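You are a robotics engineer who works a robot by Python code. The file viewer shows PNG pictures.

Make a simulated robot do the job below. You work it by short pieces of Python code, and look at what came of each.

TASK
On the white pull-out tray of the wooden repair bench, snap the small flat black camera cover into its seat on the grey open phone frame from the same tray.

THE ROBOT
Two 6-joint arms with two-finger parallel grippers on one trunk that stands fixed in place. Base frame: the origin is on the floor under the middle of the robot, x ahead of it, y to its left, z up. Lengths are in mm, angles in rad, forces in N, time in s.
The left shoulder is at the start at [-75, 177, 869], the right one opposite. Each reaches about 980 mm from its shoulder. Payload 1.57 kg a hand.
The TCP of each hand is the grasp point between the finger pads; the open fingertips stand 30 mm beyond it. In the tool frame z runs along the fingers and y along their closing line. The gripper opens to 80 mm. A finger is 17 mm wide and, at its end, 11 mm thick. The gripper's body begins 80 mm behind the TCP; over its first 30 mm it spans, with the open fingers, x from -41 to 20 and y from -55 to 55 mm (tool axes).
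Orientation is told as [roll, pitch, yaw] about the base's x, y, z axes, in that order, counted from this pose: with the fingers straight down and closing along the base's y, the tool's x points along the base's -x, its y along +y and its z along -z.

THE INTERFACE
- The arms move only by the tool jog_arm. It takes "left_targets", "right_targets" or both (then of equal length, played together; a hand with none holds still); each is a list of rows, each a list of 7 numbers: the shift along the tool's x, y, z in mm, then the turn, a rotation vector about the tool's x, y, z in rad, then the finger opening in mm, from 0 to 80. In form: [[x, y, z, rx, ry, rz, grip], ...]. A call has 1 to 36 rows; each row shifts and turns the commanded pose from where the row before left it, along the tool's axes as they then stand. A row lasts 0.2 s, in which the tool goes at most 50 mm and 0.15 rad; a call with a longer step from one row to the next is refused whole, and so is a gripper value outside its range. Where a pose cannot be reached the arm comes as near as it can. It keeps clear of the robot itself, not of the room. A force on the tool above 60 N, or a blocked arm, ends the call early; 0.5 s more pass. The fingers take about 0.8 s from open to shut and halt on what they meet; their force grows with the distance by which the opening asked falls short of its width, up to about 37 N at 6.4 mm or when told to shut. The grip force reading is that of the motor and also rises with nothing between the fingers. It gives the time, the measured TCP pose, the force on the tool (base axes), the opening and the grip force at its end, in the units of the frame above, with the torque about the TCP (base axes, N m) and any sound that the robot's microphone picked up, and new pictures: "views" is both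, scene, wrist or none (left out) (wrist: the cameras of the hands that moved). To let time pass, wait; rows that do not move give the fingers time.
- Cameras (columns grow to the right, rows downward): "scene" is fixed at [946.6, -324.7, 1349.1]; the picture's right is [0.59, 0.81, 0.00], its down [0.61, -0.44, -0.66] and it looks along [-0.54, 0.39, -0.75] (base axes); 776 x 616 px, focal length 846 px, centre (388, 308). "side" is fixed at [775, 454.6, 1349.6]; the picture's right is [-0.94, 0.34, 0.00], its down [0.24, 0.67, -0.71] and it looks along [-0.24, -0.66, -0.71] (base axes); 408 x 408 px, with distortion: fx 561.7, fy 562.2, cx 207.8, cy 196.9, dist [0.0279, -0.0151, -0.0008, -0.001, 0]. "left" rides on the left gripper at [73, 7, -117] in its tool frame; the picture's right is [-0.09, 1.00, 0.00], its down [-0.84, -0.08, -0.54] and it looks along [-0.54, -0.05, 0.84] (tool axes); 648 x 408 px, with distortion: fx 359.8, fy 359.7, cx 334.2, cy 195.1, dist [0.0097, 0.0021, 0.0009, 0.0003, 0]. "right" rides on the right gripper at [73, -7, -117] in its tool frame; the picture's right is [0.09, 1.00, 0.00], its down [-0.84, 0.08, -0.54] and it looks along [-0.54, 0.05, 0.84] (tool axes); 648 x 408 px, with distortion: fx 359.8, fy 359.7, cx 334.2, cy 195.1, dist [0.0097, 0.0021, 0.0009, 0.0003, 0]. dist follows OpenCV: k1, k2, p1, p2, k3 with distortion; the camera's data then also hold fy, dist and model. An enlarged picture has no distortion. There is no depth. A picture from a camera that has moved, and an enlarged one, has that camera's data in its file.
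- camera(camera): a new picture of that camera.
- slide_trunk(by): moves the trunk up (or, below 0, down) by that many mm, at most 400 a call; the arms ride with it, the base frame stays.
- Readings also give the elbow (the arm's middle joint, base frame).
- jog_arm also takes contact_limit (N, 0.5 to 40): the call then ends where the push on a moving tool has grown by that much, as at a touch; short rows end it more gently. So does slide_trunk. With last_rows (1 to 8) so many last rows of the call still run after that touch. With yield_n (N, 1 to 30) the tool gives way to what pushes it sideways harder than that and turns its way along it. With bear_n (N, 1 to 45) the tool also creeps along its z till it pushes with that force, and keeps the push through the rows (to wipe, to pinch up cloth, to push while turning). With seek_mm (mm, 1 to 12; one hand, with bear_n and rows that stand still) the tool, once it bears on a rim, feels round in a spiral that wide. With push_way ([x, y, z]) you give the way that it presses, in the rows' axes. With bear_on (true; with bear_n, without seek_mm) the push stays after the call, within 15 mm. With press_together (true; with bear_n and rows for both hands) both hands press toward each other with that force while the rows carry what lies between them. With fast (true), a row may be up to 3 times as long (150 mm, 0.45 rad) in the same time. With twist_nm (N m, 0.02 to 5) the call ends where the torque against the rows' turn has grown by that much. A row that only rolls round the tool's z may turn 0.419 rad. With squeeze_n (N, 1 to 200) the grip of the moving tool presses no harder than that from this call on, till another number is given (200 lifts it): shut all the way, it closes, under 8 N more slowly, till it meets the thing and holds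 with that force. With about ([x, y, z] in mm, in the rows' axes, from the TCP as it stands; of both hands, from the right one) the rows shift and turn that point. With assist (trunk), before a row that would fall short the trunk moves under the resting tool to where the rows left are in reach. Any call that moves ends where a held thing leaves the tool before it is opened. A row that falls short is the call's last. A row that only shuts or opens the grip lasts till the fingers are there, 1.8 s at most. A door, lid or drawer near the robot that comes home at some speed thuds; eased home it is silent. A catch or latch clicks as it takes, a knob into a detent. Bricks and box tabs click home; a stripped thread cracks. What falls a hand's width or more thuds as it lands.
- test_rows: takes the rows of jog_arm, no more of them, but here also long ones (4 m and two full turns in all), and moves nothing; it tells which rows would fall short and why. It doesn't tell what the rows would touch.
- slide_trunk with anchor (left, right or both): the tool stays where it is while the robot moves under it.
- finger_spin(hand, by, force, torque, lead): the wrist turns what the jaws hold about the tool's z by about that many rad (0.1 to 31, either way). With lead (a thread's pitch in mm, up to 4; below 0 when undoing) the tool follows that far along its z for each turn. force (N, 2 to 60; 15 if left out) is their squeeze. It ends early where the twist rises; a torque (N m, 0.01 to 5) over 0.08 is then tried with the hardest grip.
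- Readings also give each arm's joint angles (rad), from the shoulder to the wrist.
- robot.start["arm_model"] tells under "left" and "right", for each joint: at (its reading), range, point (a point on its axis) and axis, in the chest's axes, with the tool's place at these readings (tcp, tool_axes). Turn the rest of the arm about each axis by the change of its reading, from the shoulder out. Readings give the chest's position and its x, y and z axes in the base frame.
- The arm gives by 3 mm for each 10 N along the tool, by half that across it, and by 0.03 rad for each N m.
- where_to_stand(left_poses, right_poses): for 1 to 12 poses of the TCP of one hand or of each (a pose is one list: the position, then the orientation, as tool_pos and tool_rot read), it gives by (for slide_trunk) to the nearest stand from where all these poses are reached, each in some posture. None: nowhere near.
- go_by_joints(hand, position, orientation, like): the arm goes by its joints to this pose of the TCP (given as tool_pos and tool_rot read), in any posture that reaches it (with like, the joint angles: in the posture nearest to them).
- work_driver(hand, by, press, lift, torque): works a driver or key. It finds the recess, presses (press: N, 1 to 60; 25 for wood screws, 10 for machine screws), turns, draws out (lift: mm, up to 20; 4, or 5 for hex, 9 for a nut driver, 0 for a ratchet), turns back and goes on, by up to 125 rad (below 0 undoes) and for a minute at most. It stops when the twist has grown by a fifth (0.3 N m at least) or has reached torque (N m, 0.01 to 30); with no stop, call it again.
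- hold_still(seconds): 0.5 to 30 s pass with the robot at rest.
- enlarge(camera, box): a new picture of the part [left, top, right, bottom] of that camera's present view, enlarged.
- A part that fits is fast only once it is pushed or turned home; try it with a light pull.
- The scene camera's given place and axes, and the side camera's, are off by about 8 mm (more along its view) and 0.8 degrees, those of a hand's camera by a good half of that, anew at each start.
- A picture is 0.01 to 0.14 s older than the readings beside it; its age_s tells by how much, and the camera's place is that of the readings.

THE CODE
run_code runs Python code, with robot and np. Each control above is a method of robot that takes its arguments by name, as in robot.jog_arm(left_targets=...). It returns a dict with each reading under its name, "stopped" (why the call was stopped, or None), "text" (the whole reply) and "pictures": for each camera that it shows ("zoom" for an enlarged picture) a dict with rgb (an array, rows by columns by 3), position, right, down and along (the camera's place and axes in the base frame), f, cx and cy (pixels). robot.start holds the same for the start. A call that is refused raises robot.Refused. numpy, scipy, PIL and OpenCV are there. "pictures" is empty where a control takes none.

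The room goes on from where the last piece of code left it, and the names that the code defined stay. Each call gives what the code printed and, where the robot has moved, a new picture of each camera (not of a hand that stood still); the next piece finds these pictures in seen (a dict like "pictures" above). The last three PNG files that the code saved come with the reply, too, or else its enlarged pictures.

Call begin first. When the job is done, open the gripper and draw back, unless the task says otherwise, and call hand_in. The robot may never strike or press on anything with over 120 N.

Request:
begin()

```text
The code runs in /workdir/runs/start0.
time_s: 0.0
left_tool_pos: [527.5, 222.3, 917.2]
left_tool_rot: [-0.001, 0.001, 0.0]
left_wrist_force: [-0.1, 0.6, -0.8]
left_wrist_torque: [0.0, 0.03, 0.01]
left_gripper_width: 79.8
left_grip_force: 0.0
left_joint angles: [0.084, 0.389, 0.0, 1.365, 0.017, 1.372, -0.086]
left_elbow: [114.6, 188.0, 1155.5]
right_tool_pos: [521.4, -204.6, 922.1]
right_tool_rot: [-0.001, 0.001, 0.0]
right_wrist_force: [1.3, -1.8, -0.8]
right_wrist_torque: [-0.01, 0.0, 0.0]
right_gripper_width: 80.2
right_grip_force: 0.0
right_joint angles: [0.054, 0.36, 0.0, 1.363, 0.01, 1.372, -0.054]
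right_elbow: [106.7, -182.4, 1159.3]
trunk travel left (down, up): [-150.0, 178.0]
chest position: [-103.5, 0.5, 874.9]
chest axes: [[0.9802, -0.0002, -0.198], [0.0002, 1.0, 0.0], [0.198, 0.0, 0.9802]]
at 0 s; pictures: scene, right, left, side
```

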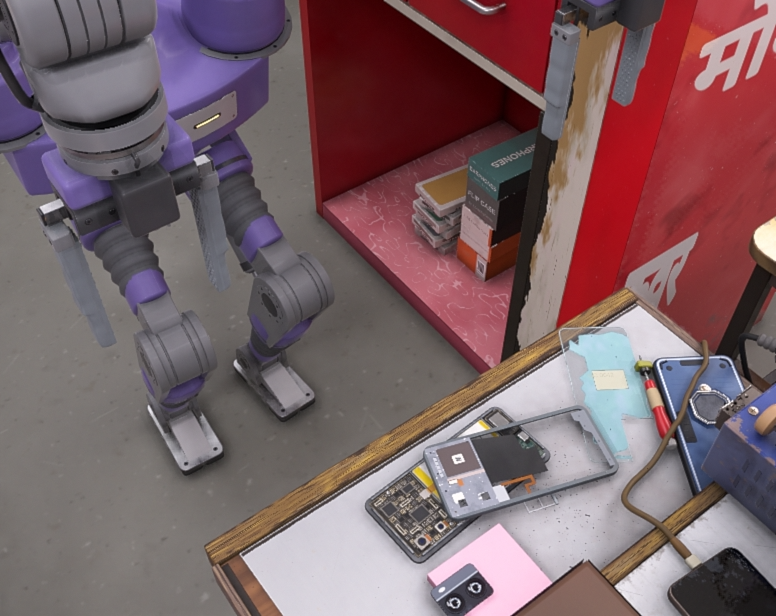

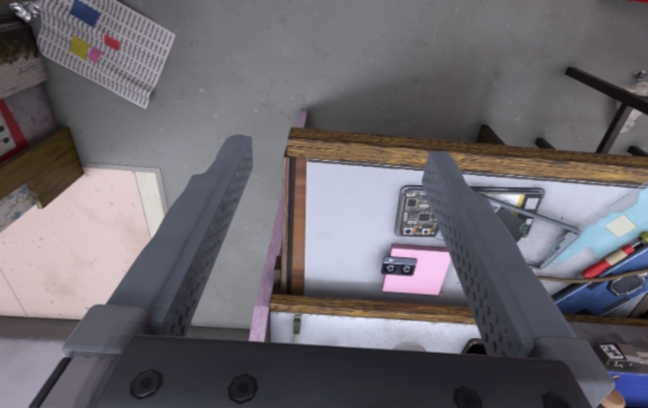

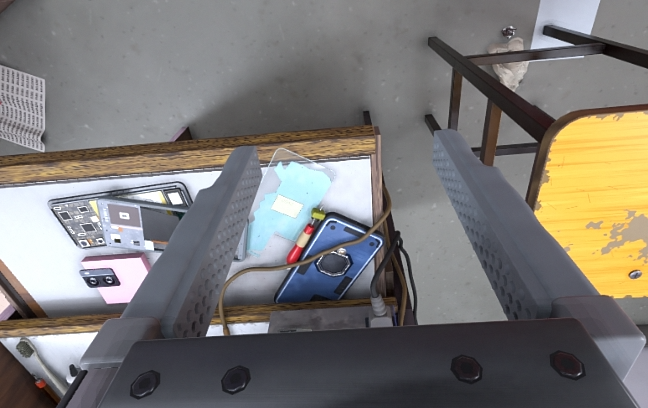

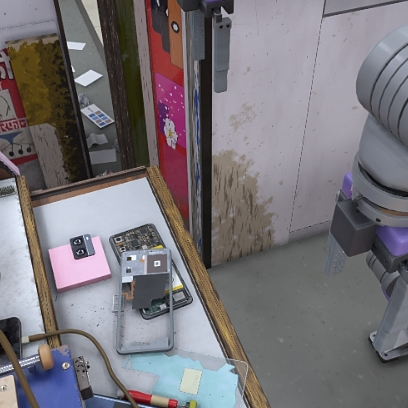

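```python
from PIL import Image
import cv2, json
def save(p,name):
    Image.fromarray(p['rgb']).save(name)
print(robot.start.keys())
print(robot.start['arm_model'])
r=robot.enlarge(camera='scene',box=[400,385,640,565]); save(r['pictures']['zoom'],'a.png'); z1=r['pictures']['zoom']
print({k:v for k,v in z1.items() if k!='rgb'}, z1['rgb'].shape)
r=robot.enlarge(camera='scene',box=[400,510,540,615]); save(r['pictures']['zoom'],'b.png'); z2=r['pictures']['zoom']
r=robot.enlarge(camera='side',box=[40,210,200,370]); save(r['pictures']['zoom'],'c.png'); z3=r['pictures']['zoom']
```

```text
dict_keys(['stopped', 'text', 'time_s', 'left_tool_pos', 'left_tool_rot', 'left_wrist_force', 'left_wrist_torque', 'left_gripper_width', 'left_grip_force', 'left_joint angles', 'left_elbow', 'right_tool_pos', 'right_tool_rot', 'right_wrist_force', 'right_wrist_torque', 'right_gripper_width', 'right_grip_force', 'right_joint angles', 'right_elbow', 'trunk travel left (down, up)', 'chest position', 'chest axes', 'pictures', 'arm_model'])
{'left': {'at': [0.08343, 0.38851, 0.0, 1.36537, 0.0171, 1.372, -0.08552], 'range': [[-2.25147, 2.25147], [-0.90757, 1.46608], [0.0, 0.0], [0.48869, 2.9147], [-2.86234, 2.86234], [-2.00713, 2.00713], [-3.00197, 3.00197]], 'point': [[30.0, 176.6, -161.9], [30.0, 176.6, 0.0], [68.9, 179.8, 95.3], [159.5, 187.4, 317.6], [468.6, 213.2, 382.2], [568.3, 221.6, 382.2], [581.1, 221.5, 318.5]], 'axis': [[0.0, 0.0, 1.0], [0.0, 0.0, 0.0], [0.0, 0.0, 0.0], [0.0, 0.0, 0.0], [-0.9965, -0.0833, 0.0], [-0.0833, 0.9964, -0.0171], [-0.1982, 0.0003, 0.9802]], 'slides': [False, False, False, False, False, False, False], 'tcp': [611.9, 221.5, 166.6], 'tool_axes': [[-0.9802, 0.0003, -0.1982], [0.0004, 1.0, -0.0002], [0.1982, -0.0003, -0.9802]]}, 'right': {'at': [0.05376, 0.35971,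 0.0, 1.36293, 0.01082, 1.37165, -0.05463], 'range': [[-2.25147, 2.25147], [-0.90757, 1.46608], [0.0, 0.0], [0.48869, 2.9147], [-2.86234, 2.86234], [-2.00713, 2.00713], [-3.00197, 3.00197]], 'point': [[30.0, -176.6, -161.9], [30.0, -176.6, 0.0], [66.2, -178.5, 96.4], [150.6, -183.1, 321.2], [460.2, -199.7, 386.6], [560.0, -205.1, 386.6], [572.9, -205.1, 322.9]], 'axis': [[0.0, 0.0, -1.0], [0.0, 0.0, 0.0], [0.0, 0.0, 0.0], [0.0, 0.0, 0.0], [0.9986, -0.0538, 0.0], [0.0538, 0.9985, 0.0109], [0.198, 0.0, -0.9802]], 'slides': [False, False, False, False, False, False, False], 'tcp': [603.6, -205.1, 171.0], 'tool_axes': [[-0.9802, 0.0002, -0.198], [0.0002, 1.0, 0.0001], [0.198, 0.0, -0.9802]]}}
{'position': array([ 946.6, -324.7, 1349.1]), 'right': array([0.5866, 0.8099, 0.    ]), 'down': array([ 0.6072, -0.4398, -0.6617]), 'along': array([-0.5359,  0.3882, -0.7497]), 'f': 2736.1, 'cx': -38.8, 'cy': -232.0, 'age_s': 0.029} (616, 776, 3)
at 0 s; pictures: a.png, b.png, c.png
```

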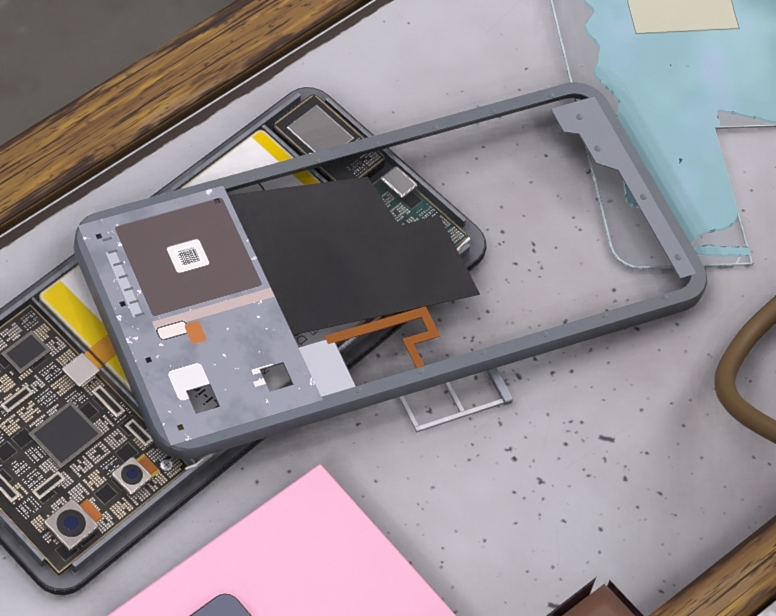

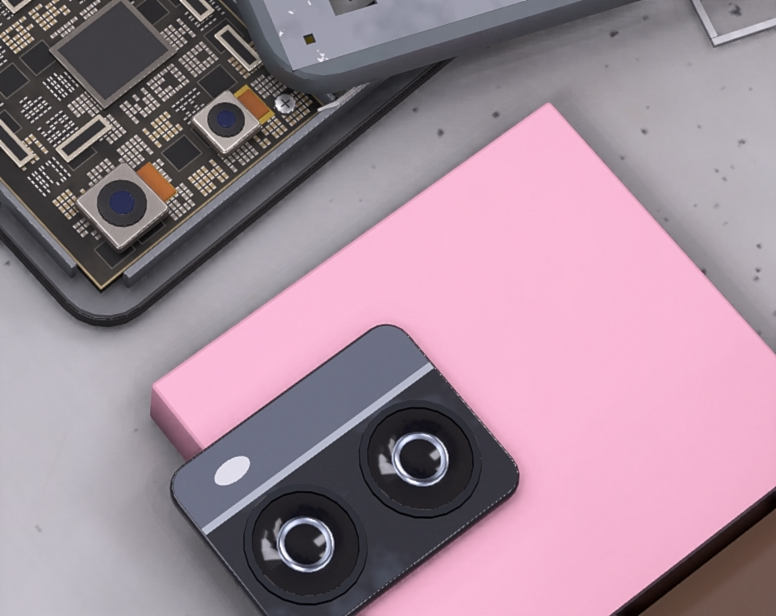

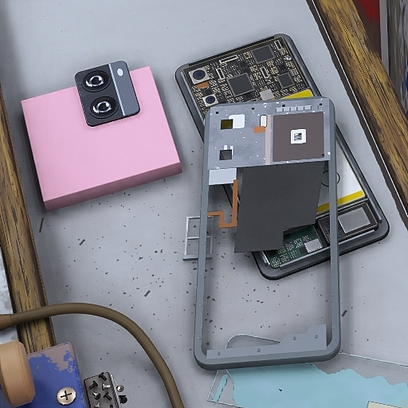

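```python
from scipy.spatial.transform import Rotation as Rot
np.set_printoptions(precision=2,suppress=True,linewidth=150)
def ray(p,u,v):
    if p.get('dist') is not None and np.any(np.array(p['dist'])!=0):
        K=np.array([[p['f'],0,p['cx']],[0,p.get('fy',p['f']),p['cy']],[0,0,1.]])
        x,y=cv2.undistortPoints(np.array([[[u,v]]],float),K,np.array(p['dist'],float))[0,0]
    else:
        x=(u-p['cx'])/p['f']; y=(v-p['cy'])/p.get('fy',p['f'])
    d=np.array(p['right'])*x+np.array(p['down'])*y+np.array(p['along'])
    return np.array(p['position'],float),d/np.linalg.norm(d)
def proj(p,P):
    d=np.array(P,float)-np.array(p['position'])
    x,y,z=d@np.array(p['right']),d@np.array(p['down']),d@np.array(p['along'])
    if p.get('dist') is not None and np.any(np.array(p['dist'])!=0):
        K=np.array([[p['f'],0,p['cx']],[0,p.get('fy',p['f']),p['cy']],[0,0,1.]])
        return cv2.projectPoints(np.array([[x,y,z]]),np.zeros(3),np.zeros(3),K,np.array(p['dist'],float))[0][0,0]
    return np.array([p['cx']+p['f']*x/z,p['cy']+p.get('fy',p['f'])*y/z])
def tri(*rs):
    A=np.zeros((3,3));b=np.zeros(3)
    for o,d in rs:
        M=np.eye(3)-np.outer(d,d);A+=M;b+=M@o
    P=np.linalg.solve(A,b)
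    return P,[round(float(np.linalg.norm(np.cross(P-o,d))),2) for o,d in rs]
def onz(p,u,v,z):
    o,d=ray(p,u,v); return o+d*(z-o[2])/d[2]
print({k:v for k,v in z3.items() if k!='rgb'})
print('lens1',tri(ray(z2,306,544),ray(z3,96,80)))
print('lens2',tri(ray(z2,420,459),ray(z3,102,107)))
print('flash',tri(ray(z2,232,470),ray(z3,120,71)))
print('pink corner',tri(ray(z2,548,102),ray(z3,181,162)))
print('pink corner',tri(ray(z2,152,385),ray(z3,149,66)))
print('hole1',tri(ray(z1,203,398),ray(z3,226,124)))
print('hole2',tri(ray(z1,276,377),ray(z3,226,154)))
print('qr',tri(ray(z1,187,256),ray(z3,298,137)))
print('cam big',tri(ray(z1,70,523),ray(z3,199,74)))
print('frame far',tri(ray(z1,684,277),ray(z3,207,356)))
print('frame far2',tri(ray(z1,590,98),ray(z3,326,350)))
print({k:v for k,v in robot.start['pictures']['right'].items() if k!='rgb'})
```

```text
{'position': array([ 775. ,  454.6, 1349.6]), 'right': array([-0.94,  0.34,  0.  ]), 'down': array([ 0.24,  0.67, -0.71]), 'along': array([-0.24, -0.66, -0.71]), 'f': 1436.4, 'cx': 427.7, 'cy': -33.6, 'age_s': 0.041}
lens1 (array([ 766.89, -127.7 ,  704.95]), [2.67, 2.67])
lens2 (array([ 767.12, -106.69,  704.58]), [3.1, 3.1])
flash (array([ 752.37, -129.56,  705.15]), [2.55, 2.55])
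pink corner (array([733.97, -54.57, 701.29]), [2.25, 2.25])
pink corner (array([ 735.09, -130.2 ,  702.34]), [2.76, 2.76])
hole1 (array([703.71, -68.78, 705.83]), [2.49, 2.49])
hole2 (array([709.29, -48.87, 704.45]), [2.12, 2.12])
qr (array([668.03, -45.45, 706.07]), [2.29, 2.29])
cam big (array([ 708.74, -116.09,  699.66]), [2.39, 2.39])
frame far (array([748.82,  65.15, 695.73]), [2.79, 2.79])
frame far2 (array([691.99,  84.27, 698.57]), [2.41, 2.41])
{'position': array([ 447.4, -211.9, 1040.6]), 'right': array([-0.09,  1.  ,  0.  ]), 'down': array([0.84, 0.08, 0.54]), 'along': array([ 0.54,  0.05, -0.84]), 'f': 359.8, 'cx': 334.2, 'cy': 195.1, 'fy': 359.7, 'dist': array([0.01, 0.  , 0.  , 0.  , 0.  ]), 'model': 'radial', 'age_s': 0.037}
at 0 s; pictures: none, as the robot has not moved
```

```python
for poses in ([[762,-120,733,0,0,0]],[[762,-120,733,0,0,1.57]],[[762,-120,733,0,0,-1.57]],[[700,-60,733,0,0,0]],[[700,-60,733,0,0,1.3]],[[700,-60,733,0,0,-1.85]],[[762,-120,800,0,0,1.57],[762,-120,733,0,0,1.57],[700,-60,733,0,0,1.3]],[[762,-120,800,0,0,-1.57],[762,-120,733,0,0,-1.57],[700,-60,733,0,0,-1.85]]):
    r=robot.where_to_stand(right_poses=poses); print(poses,r['text'])
r=robot.where_to_stand(left_poses=[[762,-120,733,0,0,-1.57],[700,-60,733,0,0,-1.85]]); print(r['text'])
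print(robot.test_rows(right_targets=[[-180,90,0,0,0,0,80],[0,0,100,0,0,0,80],[-60,0,0,0,0,0,80],[0,0,85,0,0,0,80]])['text'])
r=robot.enlarge(camera='right',box=[260,110,648,408]); save(r['pictures']['zoom'],'a.png')
r=robot.enlarge(camera='left',box=[0,110,420,408]); save(r['pictures']['zoom'],'b.png')
```

```text
[[762, -120, 733, 0, 0, 0]] by: None
[[762, -120, 733, 0, 0, 1.57]] by: None
[[762, -120, 733, 0, 0, -1.57]] by: None
[[700, -60, 733, 0, 0, 0]] by: None
[[700, -60, 733, 0, 0, 1.3]] by: None
[[700, -60, 733, 0, 0, -1.85]] by: None
[[762, -120, 800, 0, 0, 1.57], [762, -120, 733, 0, 0, 1.57], [700, -60, 733, 0, 0, 1.3]] by: None
[[762, -120, 800, 0, 0, -1.57], [762, -120, 733, 0, 0, -1.57], [700, -60, 733, 0, 0, -1.85]] by: None
by: None
right hand would fall short: row 1, 2, 3, 4 (row 1: the arm is stretched; short by 97.0 mm and 0.0 rad; no clear posture reaches the last pose from here; with assist the robot looks for a place from which the rows are in reach)
at 0 s; pictures: scene, side, a.png, b.png
```

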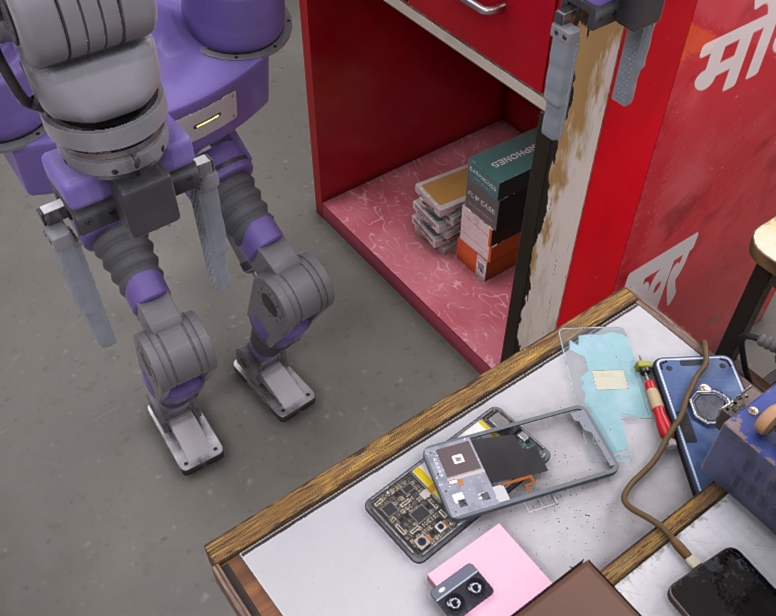

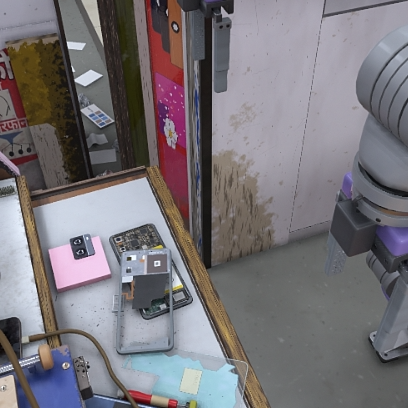

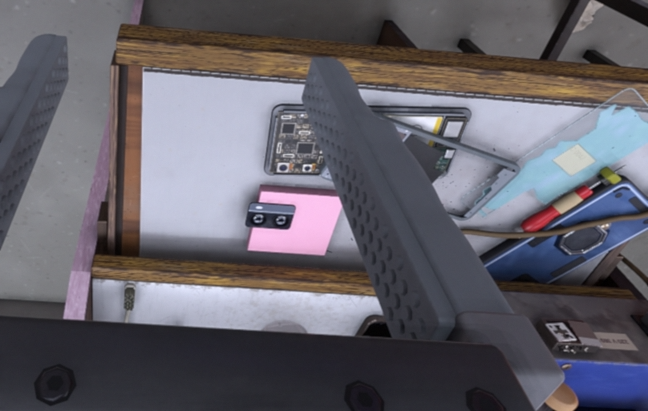

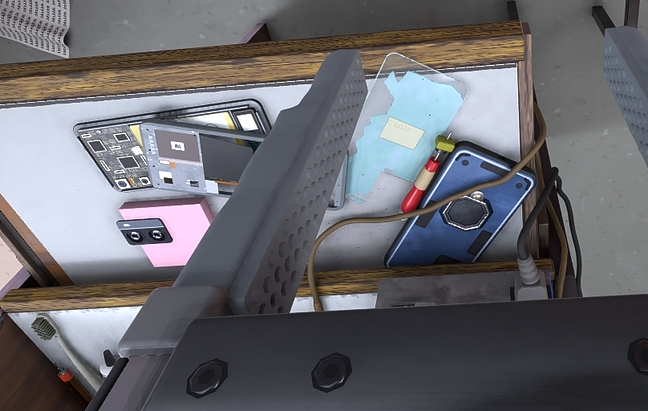

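```python
for P in ([762,-115,730],[700,-55,730]):
  for pit in (0,-0.1,-0.2,-0.3,-0.4,-0.5,-0.6,-0.8,-1.0,-1.2,-1.4):
    Q=np.array(P,float)-np.array([0,0,25])+30*np.array([np.sin(pit),0,np.cos(pit)])
    r=robot.where_to_stand(right_poses=[list(Q)+[0,pit,0]]); 
    r2=robot.where_to_stand(left_poses=[list(Q)+[0,pit,0]]); 
    print(Q,pit,r['text'],'| left',r2['text'])
```

```text
[ 762. -115.  735.] 0 by: None | left by: None
[ 759.   -115.    734.85] -0.1 by: None | left by: None
[ 756.04 -115.    734.4 ] -0.2 by: None | left by: None
[ 753.13 -115.    733.66] -0.3 by: None | left by: None
[ 750.32 -115.    732.63] -0.4 by: None | left by: None
[ 747.62 -115.    731.33] -0.5 by: 100.0 | left by: None
[ 745.06 -115.    729.76] -0.6 by: 100.0 | left by: None
[ 740.48 -115.    725.9 ] -0.8 by: 0.0 | left by: 0.0
[ 736.76 -115.    721.21] -1.0 by: -100.0 | left by: 0.0
[ 734.04 -115.    715.87] -1.2 by: 0.0 | left by: 0.0
[ 732.44 -115.    710.1 ] -1.4 by: 0.0 | left by: -100.0
[700. -55. 735.] 0 by: None | left by: None
[697.   -55.   734.85] -0.1 by: None | left by: None
[694.04 -55.   734.4 ] -0.2 by: None | left by: None
[691.13 -55.   733.66] -0.3 by: 100.0 | left by: None
[688.32 -55.   732.63] -0.4 by: 100.0 | left by: 100.0
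[685.62 -55.   731.33] -0.5 by: 100.0 | left by: 100.0
[683.06 -55.   729.76] -0.6 by: 100.0 | left by: 100.0
[678.48 -55.   725.9 ] -0.8 by: 0.0 | left by: 0.0
[674.76 -55.   721.21] -1.0 by: 0.0 | left by: 0.0
[672.04 -55.   715.87] -1.2 by: 0.0 | left by: 0.0
[670.44 -55.   710.1 ] -1.4 by: 0.0 | left by: 0.0
at 0 s; pictures: scene, side
```

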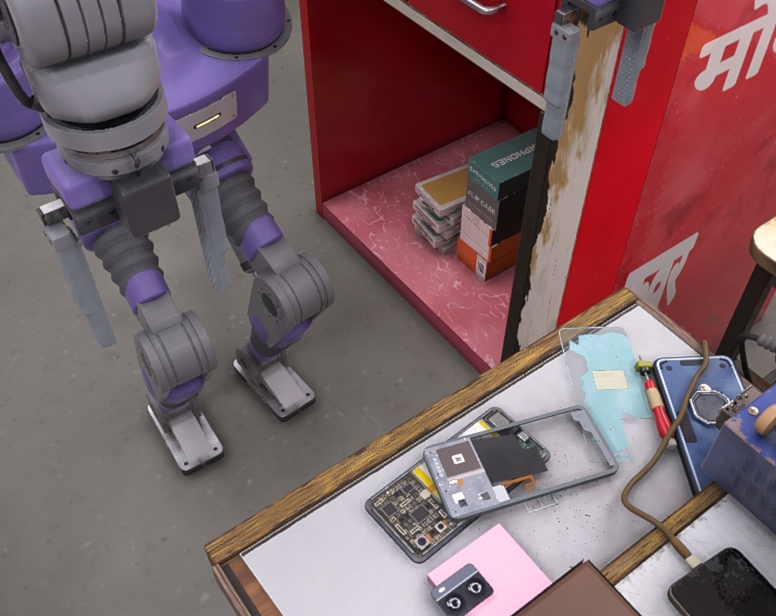

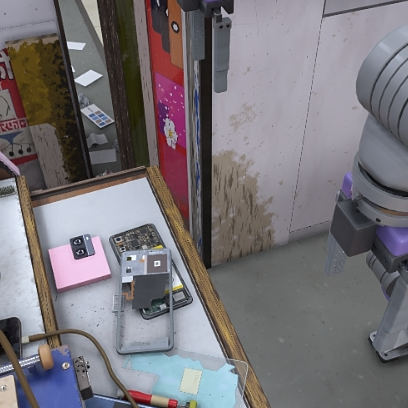

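```python
r=robot.slide_trunk(by=100); print(r['text'])
R0=np.diag([-1.,1,-1])
def Rtool(rpy): return Rot.from_euler('xyz',rpy).as_matrix()@R0
def rpy_of(R): return Rot.from_matrix(R@R0.T).as_euler('xyz')
def Rlean(yaw,lean,flip):
    R=Rot.from_euler('z',yaw).as_matrix()@Rot.from_euler('y',-lean).as_matrix()@R0
    if flip: R=R@Rot.from_euler('z',np.pi).as_matrix()
    return R
for P,yaw in (([762,-115,705],0),([700,-55,705],-0.27)):
  for lean in (0.4,0.45,0.5,0.55,0.6,0.7):
    out=[]
    for flip in (0,1):
        R=Rlean(yaw,lean,flip); Q=np.array(P)-30*R[:,2]
        out.append(robot.where_to_stand(right_poses=[list(Q)+list(rpy_of(R))])['text'])
    print(P,lean,out)
```

```text
time_s: 1.8
left_tool_pos: [527.9, 221.6, 1017.2]
left_tool_rot: [-0.001, 0.001, 0.0]
left_wrist_force: [-0.1, -0.2, 0.6]
left_wrist_torque: [-0.01, -0.01, -0.01]
left_gripper_width: 79.8
left_grip_force: 0.1
left_joint angles: [0.084, 0.384, 0.0, 1.431, 0.014, 1.41, -0.086]
left_elbow: [116.1, 189.1, 1259.9]
right_tool_pos: [520.0, -206.2, 1023.3]
right_tool_rot: [-0.001, 0.001, 0.0]
right_wrist_force: [0.0, -0.9, -0.1]
right_wrist_torque: [0.02, -0.03, 0.0]
right_gripper_width: 80.2
right_grip_force: 0.1
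right_joint angles: [0.054, 0.356, 0.0, 1.428, 0.009, 1.41, -0.054]
right_elbow: [105.9, -185.0, 1263.8]
trunk travel left (down, up): [-250.0, 78.0]
chest position: [-94.4, 0.5, 970.8]
chest axes: [[0.9872, 0.0, -0.1593], [0.0, 1.0, 0.0], [0.1593, 0.0, 0.9872]]
[762, -115, 705] 0.4 ['by: None', 'by: None']
[762, -115, 705] 0.45 ['by: 0.0', 'by: None']
[762, -115, 705] 0.5 ['by: 0.0', 'by: None']
[762, -115, 705] 0.55 ['by: 0.0', 'by: 0.0']
[762, -115, 705] 0.6 ['by: 0.0', 'by: 0.0']
[762, -115, 705] 0.7 ['by: 0.0', 'by: 0.0']
[700, -55, 705] 0.4 ['by: 0.0', 'by: 0.0']
[700, -55, 705] 0.45 ['by: 0.0', 'by: 0.0']
[700, -55, 705] 0.5 ['by: 0.0', 'by: 0.0']
[700, -55, 705] 0.55 ['by: 0.0', 'by: 0.0']
[700, -55, 705] 0.6 ['by: 0.0', 'by: 0.0']
[700, -55, 705] 0.7 ['by: 0.0', 'by: 0.0']
at 2 s; pictures: scene, right, left, side
```

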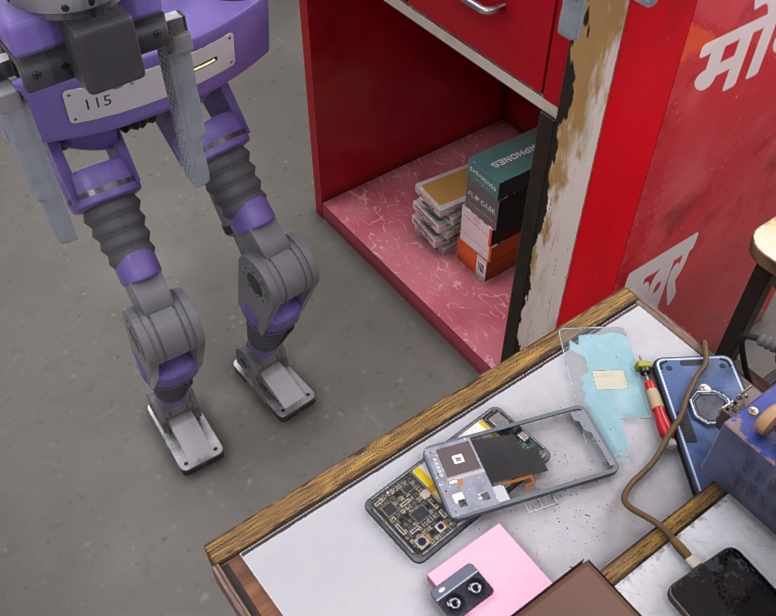

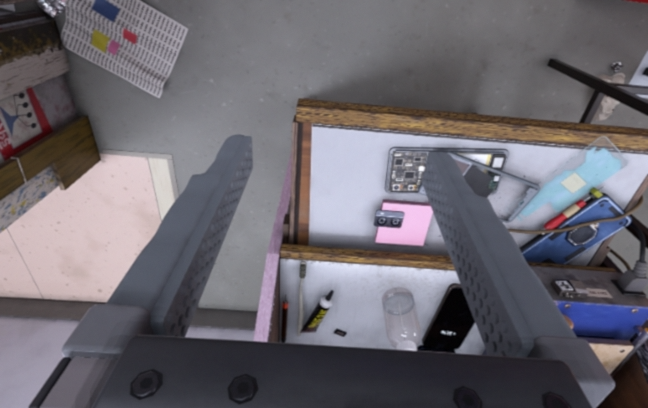

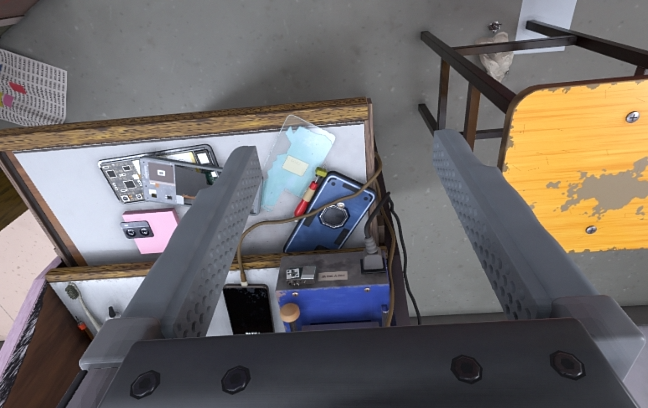

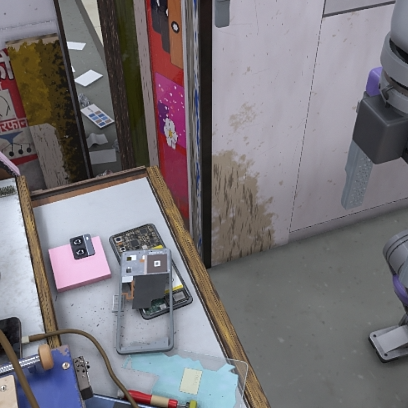

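```python
S={'r':r}
def upd(r):
    S['r']=r; return r
def pose(h='right'):
    r=S['r']; return np.array(r[h+'_tool_pos'],float),Rtool(r[h+'_tool_rot'])
def rows_to(p0,Ra,p1,Rb,grip,step=30,astep=0.12,n=None):
    rv=Rot.from_matrix(Ra.T@Rb).as_rotvec()
    if n is None: n=max(1,int(np.ceil(max(np.linalg.norm(p1-p0)/step,np.linalg.norm(rv)/astep))))
    rows=[];R=Ra.copy()
    for i in range(n):
        rows.append([float(x) for x in list(R.T@((p1-p0)/n))+list(rv/n)+[grip]])
        R=R@Rot.from_rotvec(rv/n).as_matrix()
    return rows
def brief(r,h='right'):
    p=np.array(r[h+'_tool_pos']);R=Rtool(r[h+'_tool_rot'])
    print('t',r['time_s'],'stop',r['stopped'],'tcp',p,'tip',p+30*R[:,2],'rot',r[h+'_tool_rot'],'F',r[h+'_wrist_force'],'T',r[h+'_wrist_torque'],'w',r[h+'_gripper_width'],'gf',r[h+'_grip_force'],'q',r[h+'_joint angles'])
    known=('time_s','left_','right_','trunk travel','chest ')
    for l in r['text'].split('\n'):
        if not l.startswith(known): print('   >>',l)
def go(p1,Rb,grip,h='right',step=30,astep=0.12,test=True,**kw):
    p0,Ra=pose(h)
    rows=rows_to(p0,Ra,np.array(p1,float),Rb,grip,step,astep)
    if test:
        t=robot.test_rows(**{h+'_targets':rows})['text']
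        if 'short' in t and 'would fall' in t:
            print('NOT MOVED:',t); return None
    r=upd(robot.jog_arm(**{h+'_targets':rows},**kw)); brief(r,h); return r
print(robot.test_rows(right_targets=[[0,0,0,0,0,-0.29,80]]*10)['text'])
r=upd(robot.jog_arm(right_targets=[[0,0,0,0,0,-0.29,80]]*10)); brief(r)
R=Rlean(-0.15,0.6,1)
r=go(np.array([715,-85,790])-30*R[:,2],R,80)
```

```text
every row is in reach
t 4.2 stop None tcp [ 520.4 -204.7 1022. ] tip [ 520.33 -204.62  992.  ] rot [-0.002, -0.003, 2.905] F [-0.8, -0.5, 0.9] T [-0.01, 0.0, 0.02] w 80.2 gf 0.1 q [0.054, 0.356, 0.0, 1.428, 0.01, 1.412, -2.962]
   >> right joints allow a turn about the tool's z of: [5.934, 0.0]
t 6.6 stop None tcp [701.9 -84.1 816. ] tip [718.71 -86.73 791.29] rot [0.001, 0.603, 2.988] F [0.3, 0.9, 0.3] T [0.0, 0.0, 0.01] w 80.2 gf 0.2 q [-0.176, 0.778, 0.0, 1.927, -0.279, 0.853, -2.697]
   >> right joints allow a turn about the tool's z of: [5.585, -0.175]
at 7 s; pictures: scene, right, side
```

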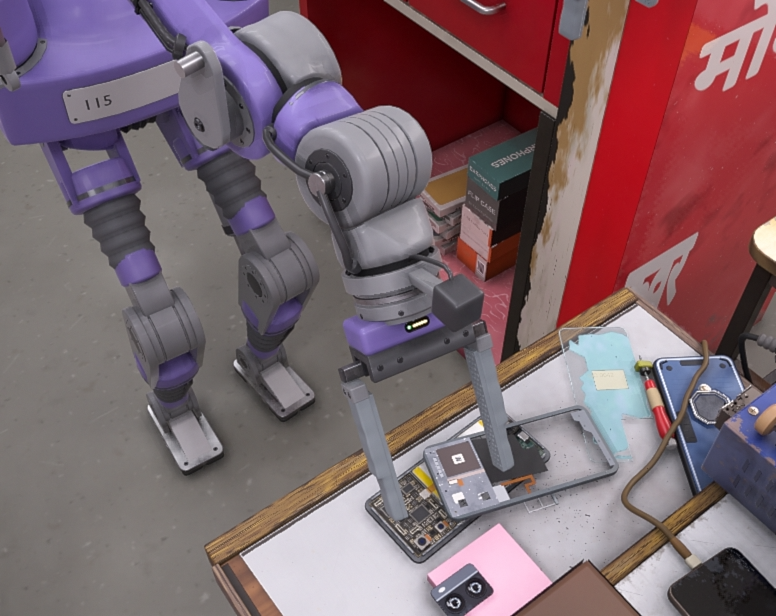

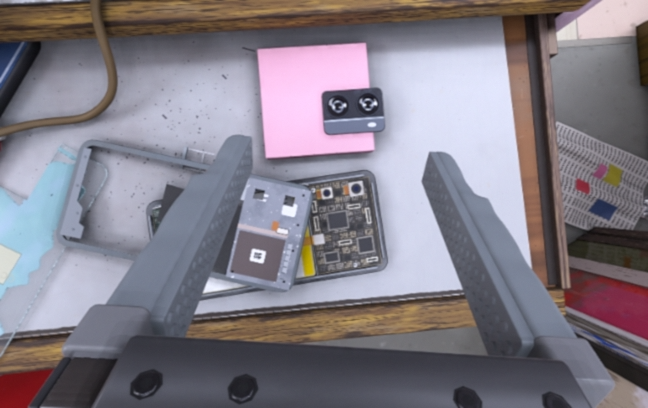

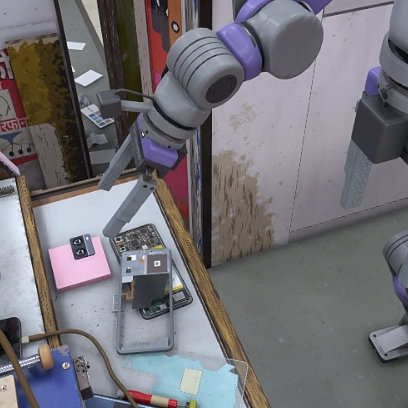

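```python
def zoom(cam,box,name=None):
    p=robot.enlarge(camera=cam,box=[int(round(b)) for b in box])['pictures']['zoom']
    if name: save(p,name)
    return p
def info(p): return {k:v for k,v in p.items() if k!='rgb'}
print(S['r']['text'])
w1=zoom('right',[300,72,410,142],'a.png')
w2=zoom('right',[205,165,345,253],'b.png')
w3=zoom('side',[85,160,165,240],'c.png')
print(info(w1))
print(repr(w1['right']),w1['right'].tolist())
```

```text
time_s: 6.6
left_tool_pos: [528.9, 221.4, 1017.5]
left_tool_rot: [-0.001, 0.001, 0.0]
left_wrist_force: [0.7, -0.1, -1.0]
left_wrist_torque: [0.0, 0.0, 0.02]
left_gripper_width: 79.8
left_grip_force: 0.1
left_joint angles: [0.084, 0.384, 0.0, 1.429, 0.014, 1.41, -0.086]
left_elbow: [116.1, 189.1, 1259.9]
right_tool_pos: [701.9, -84.1, 816.0]
right_tool_rot: [0.001, 0.603, 2.988]
right_wrist_force: [0.3, 0.9, 0.3]
right_wrist_torque: [0.0, 0.0, 0.01]
right_gripper_width: 80.2
right_grip_force: 0.2
right_joint angles: [-0.176, 0.778, 0.0, 1.927, -0.279, 0.853, -2.697]
right_elbow: [208.6, -134.4, 1167.8]
right joints allow a turn about the tool's z of: [5.585, -0.175]
trunk travel left (down, up): [-250.0, 78.0]
chest position: [-92.9, -0.8, 971.4]
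chest axes: [[0.9871, 0.0, -0.1603], [0.0, 1.0, 0.0001], [0.1603, -0.0001, 0.9871]]
{'position': array([696.9, -76.7, 954.5]), 'right': array([-0.08, -1.  ,  0.05]), 'down': array([-1.  ,  0.08, -0.03]), 'along': array([ 0.02, -0.05, -1.  ]), 'f': 2109.5, 'cx': 202.2, 'cy': 721.7, 'age_s': 0.028}
array([-0.08, -1.  ,  0.05]) [-0.0825, -0.9953, 0.0521]
at 7 s; pictures: a.png, b.png, c.png
```

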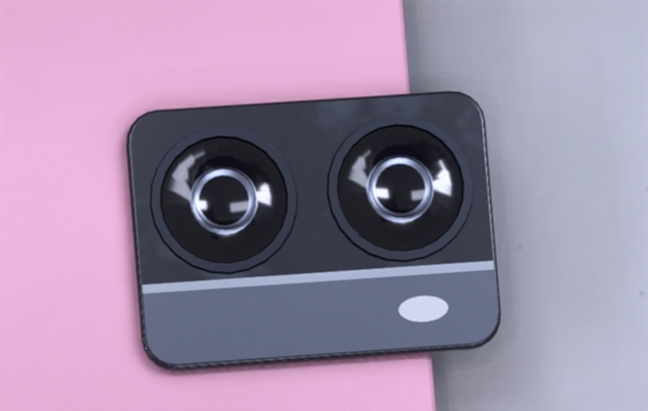

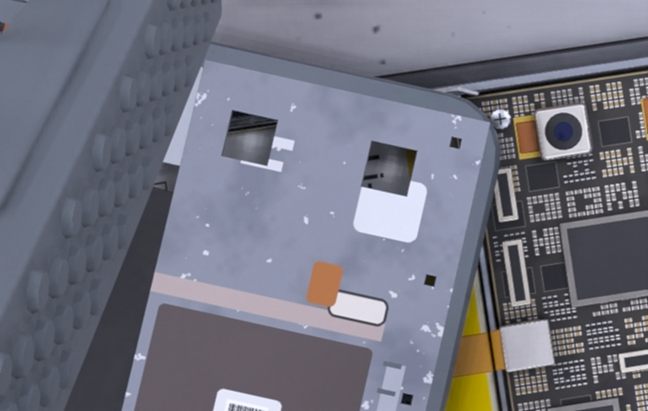

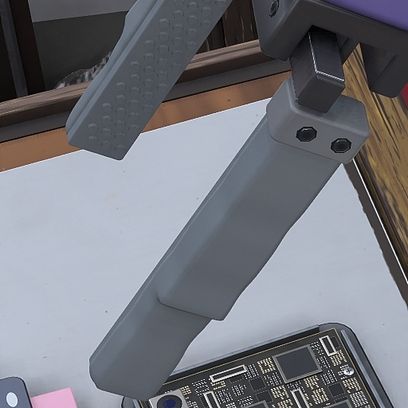

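```python
s1=zoom('scene',[415,553,505,616],'a.png')
s2=zoom('scene',[420,450,540,545],'b.png')
s3=zoom('side',[55,222,115,282])
Image.fromarray(s3['rgb']).resize((816,816),Image.BICUBIC).save('c.png')
```

```text
at 7 s; pictures: a.png, b.png, c.png
```

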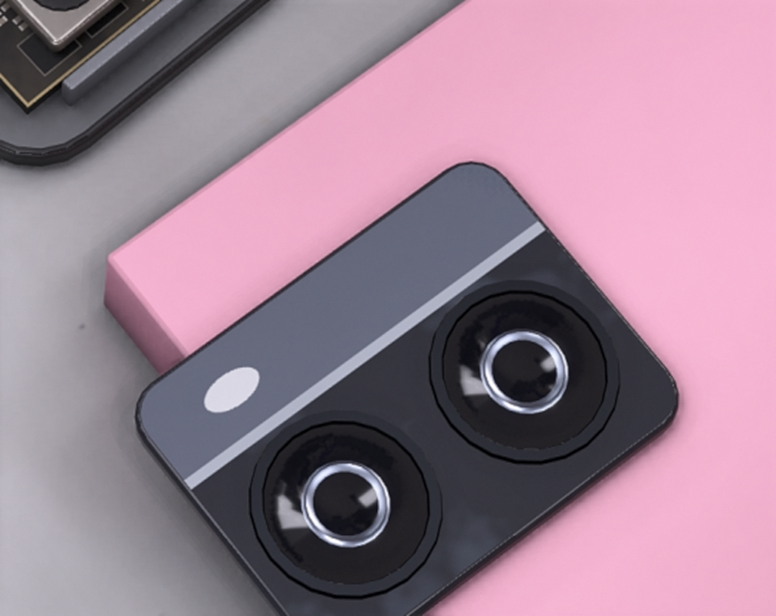

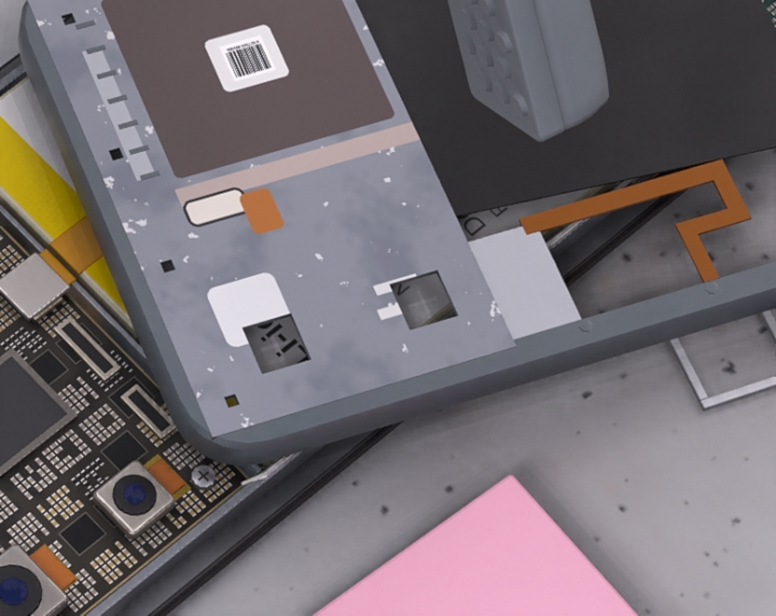

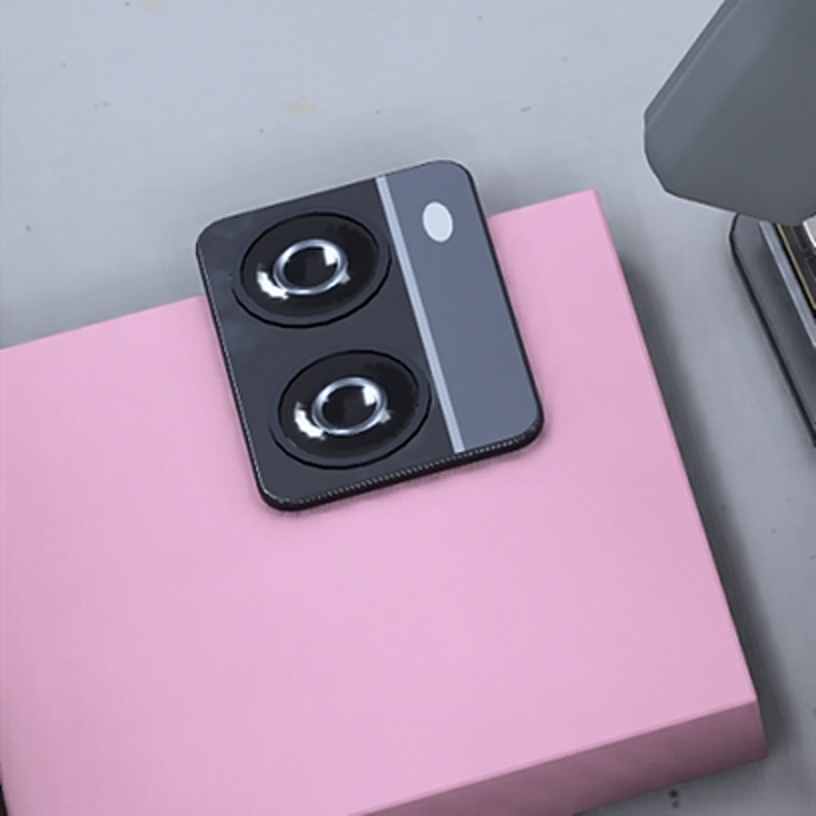

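```python
import time
V=[]
def snap(pts=None,half=52,h='right'):
    """zoomed tiles round given world points, with the tool pose"""
    c=robot.camera(camera=h); base=c['pictures'][h]
    p,R=pose(h)
    v={'p':p,'R':R,'base':base,'tiles':{}}
    for k,P in pts.items():
        u=proj(base,P); hw=half; hh=half*408/648
        u[0]=np.clip(u[0],hw,648-hw); u[1]=np.clip(u[1],hh,408-hh)
        v['tiles'][k]=zoom(h,[u[0]-hw,u[1]-hh,u[0]+hw,u[1]+hh])
    return v
PTS={'cover':[760,-112,705],'seat':[700,-55,705],'board':[690,-110,698]}
t0=time.time()
V.append(snap(PTS,half=70)); print(time.time()-t0)
print(onz(w1,224,201,705),onz(w1,401,188,705),onz(w2,250,137,705),onz(w2,389,168,705))
def tipgo(tip,R,grip,**kw): return go(np.array(tip,float)-30*R[:,2],R,grip,**kw)
for tip,yaw,lean in (([700,-60,750],-0.27,0.6),([735,-100,755],-0.1,0.6),([690,-80,760],-0.2,1.05)):
    r=tipgo(tip,Rlean(yaw,lean,1),80)
    if r: V.append(snap(PTS,half=75))
def mosaic(ims,cols):
    h=max(i.shape[0] for i in ims);w=max(i.shape[1] for i in ims)
    rows=(len(ims)+cols-1)//cols
    M=np.zeros((rows*h,cols*w,3),np.uint8)
    for k,i in enumerate(ims): M[(k//cols)*h:(k//cols)*h+i.shape[0],(k%cols)*w:(k%cols)*w+i.shape[1]]=i
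    return M
Image.fromarray(mosaic([v['tiles']['cover']['rgb'] for v in V],2)).save('a.png')
Image.fromarray(mosaic([v['tiles']['seat']['rgb'] for v in V],2)).save('b.png')
```

```text
2.6460156440734863
[764.12 -97.95 705.  ] [ 764.23 -119.29  705.  ] [707.19 -38.75 705.  ] [700.92 -58.84 705.  ]
t 7.4 stop None tcp [683.  -55.1 776. ] tip [699.48 -59.63 751.34] rot [-0.002, 0.606, 2.87] F [-1.1, 0.6, -1.3] T [-0.02, -0.06, 0.02] w 80.2 gf 0.0 q [-0.244, 0.833, 0.0, 2.03, -0.403, 0.908, -2.473]
   >> right joints allow a turn about the tool's z of: [5.411, -0.524]
t 8.2 stop None tcp [718.5 -97.2 776.7] tip [735.12 -98.97 751.79] rot [0.003, 0.591, 3.041] F [0.4, 0.9, 0.0] T [-0.01, 0.0, 0.01] w 80.2 gf 0.0 q [-0.14, 0.878, 0.0, 1.955, -0.204, 0.843, -2.82]
   >> right joints allow a turn about the tool's z of: [5.76, -0.175]
t 9.4 stop None tcp [663.4 -76.  775.9] tip [688.94 -81.09 761.  ] rot [-0.012, 1.051, 2.931] F [0.4, -0.6, -0.3] T [0.01, 0.01, 0.04] w 80.2 gf 0.0 q [-0.246, 0.799, 0.0, 2.393, -0.831, 0.555, -2.19]
   >> right joints allow a turn about the tool's z of: [5.061, -0.698]
at 9 s; pictures: scene, right, side, a.png, b.png
```

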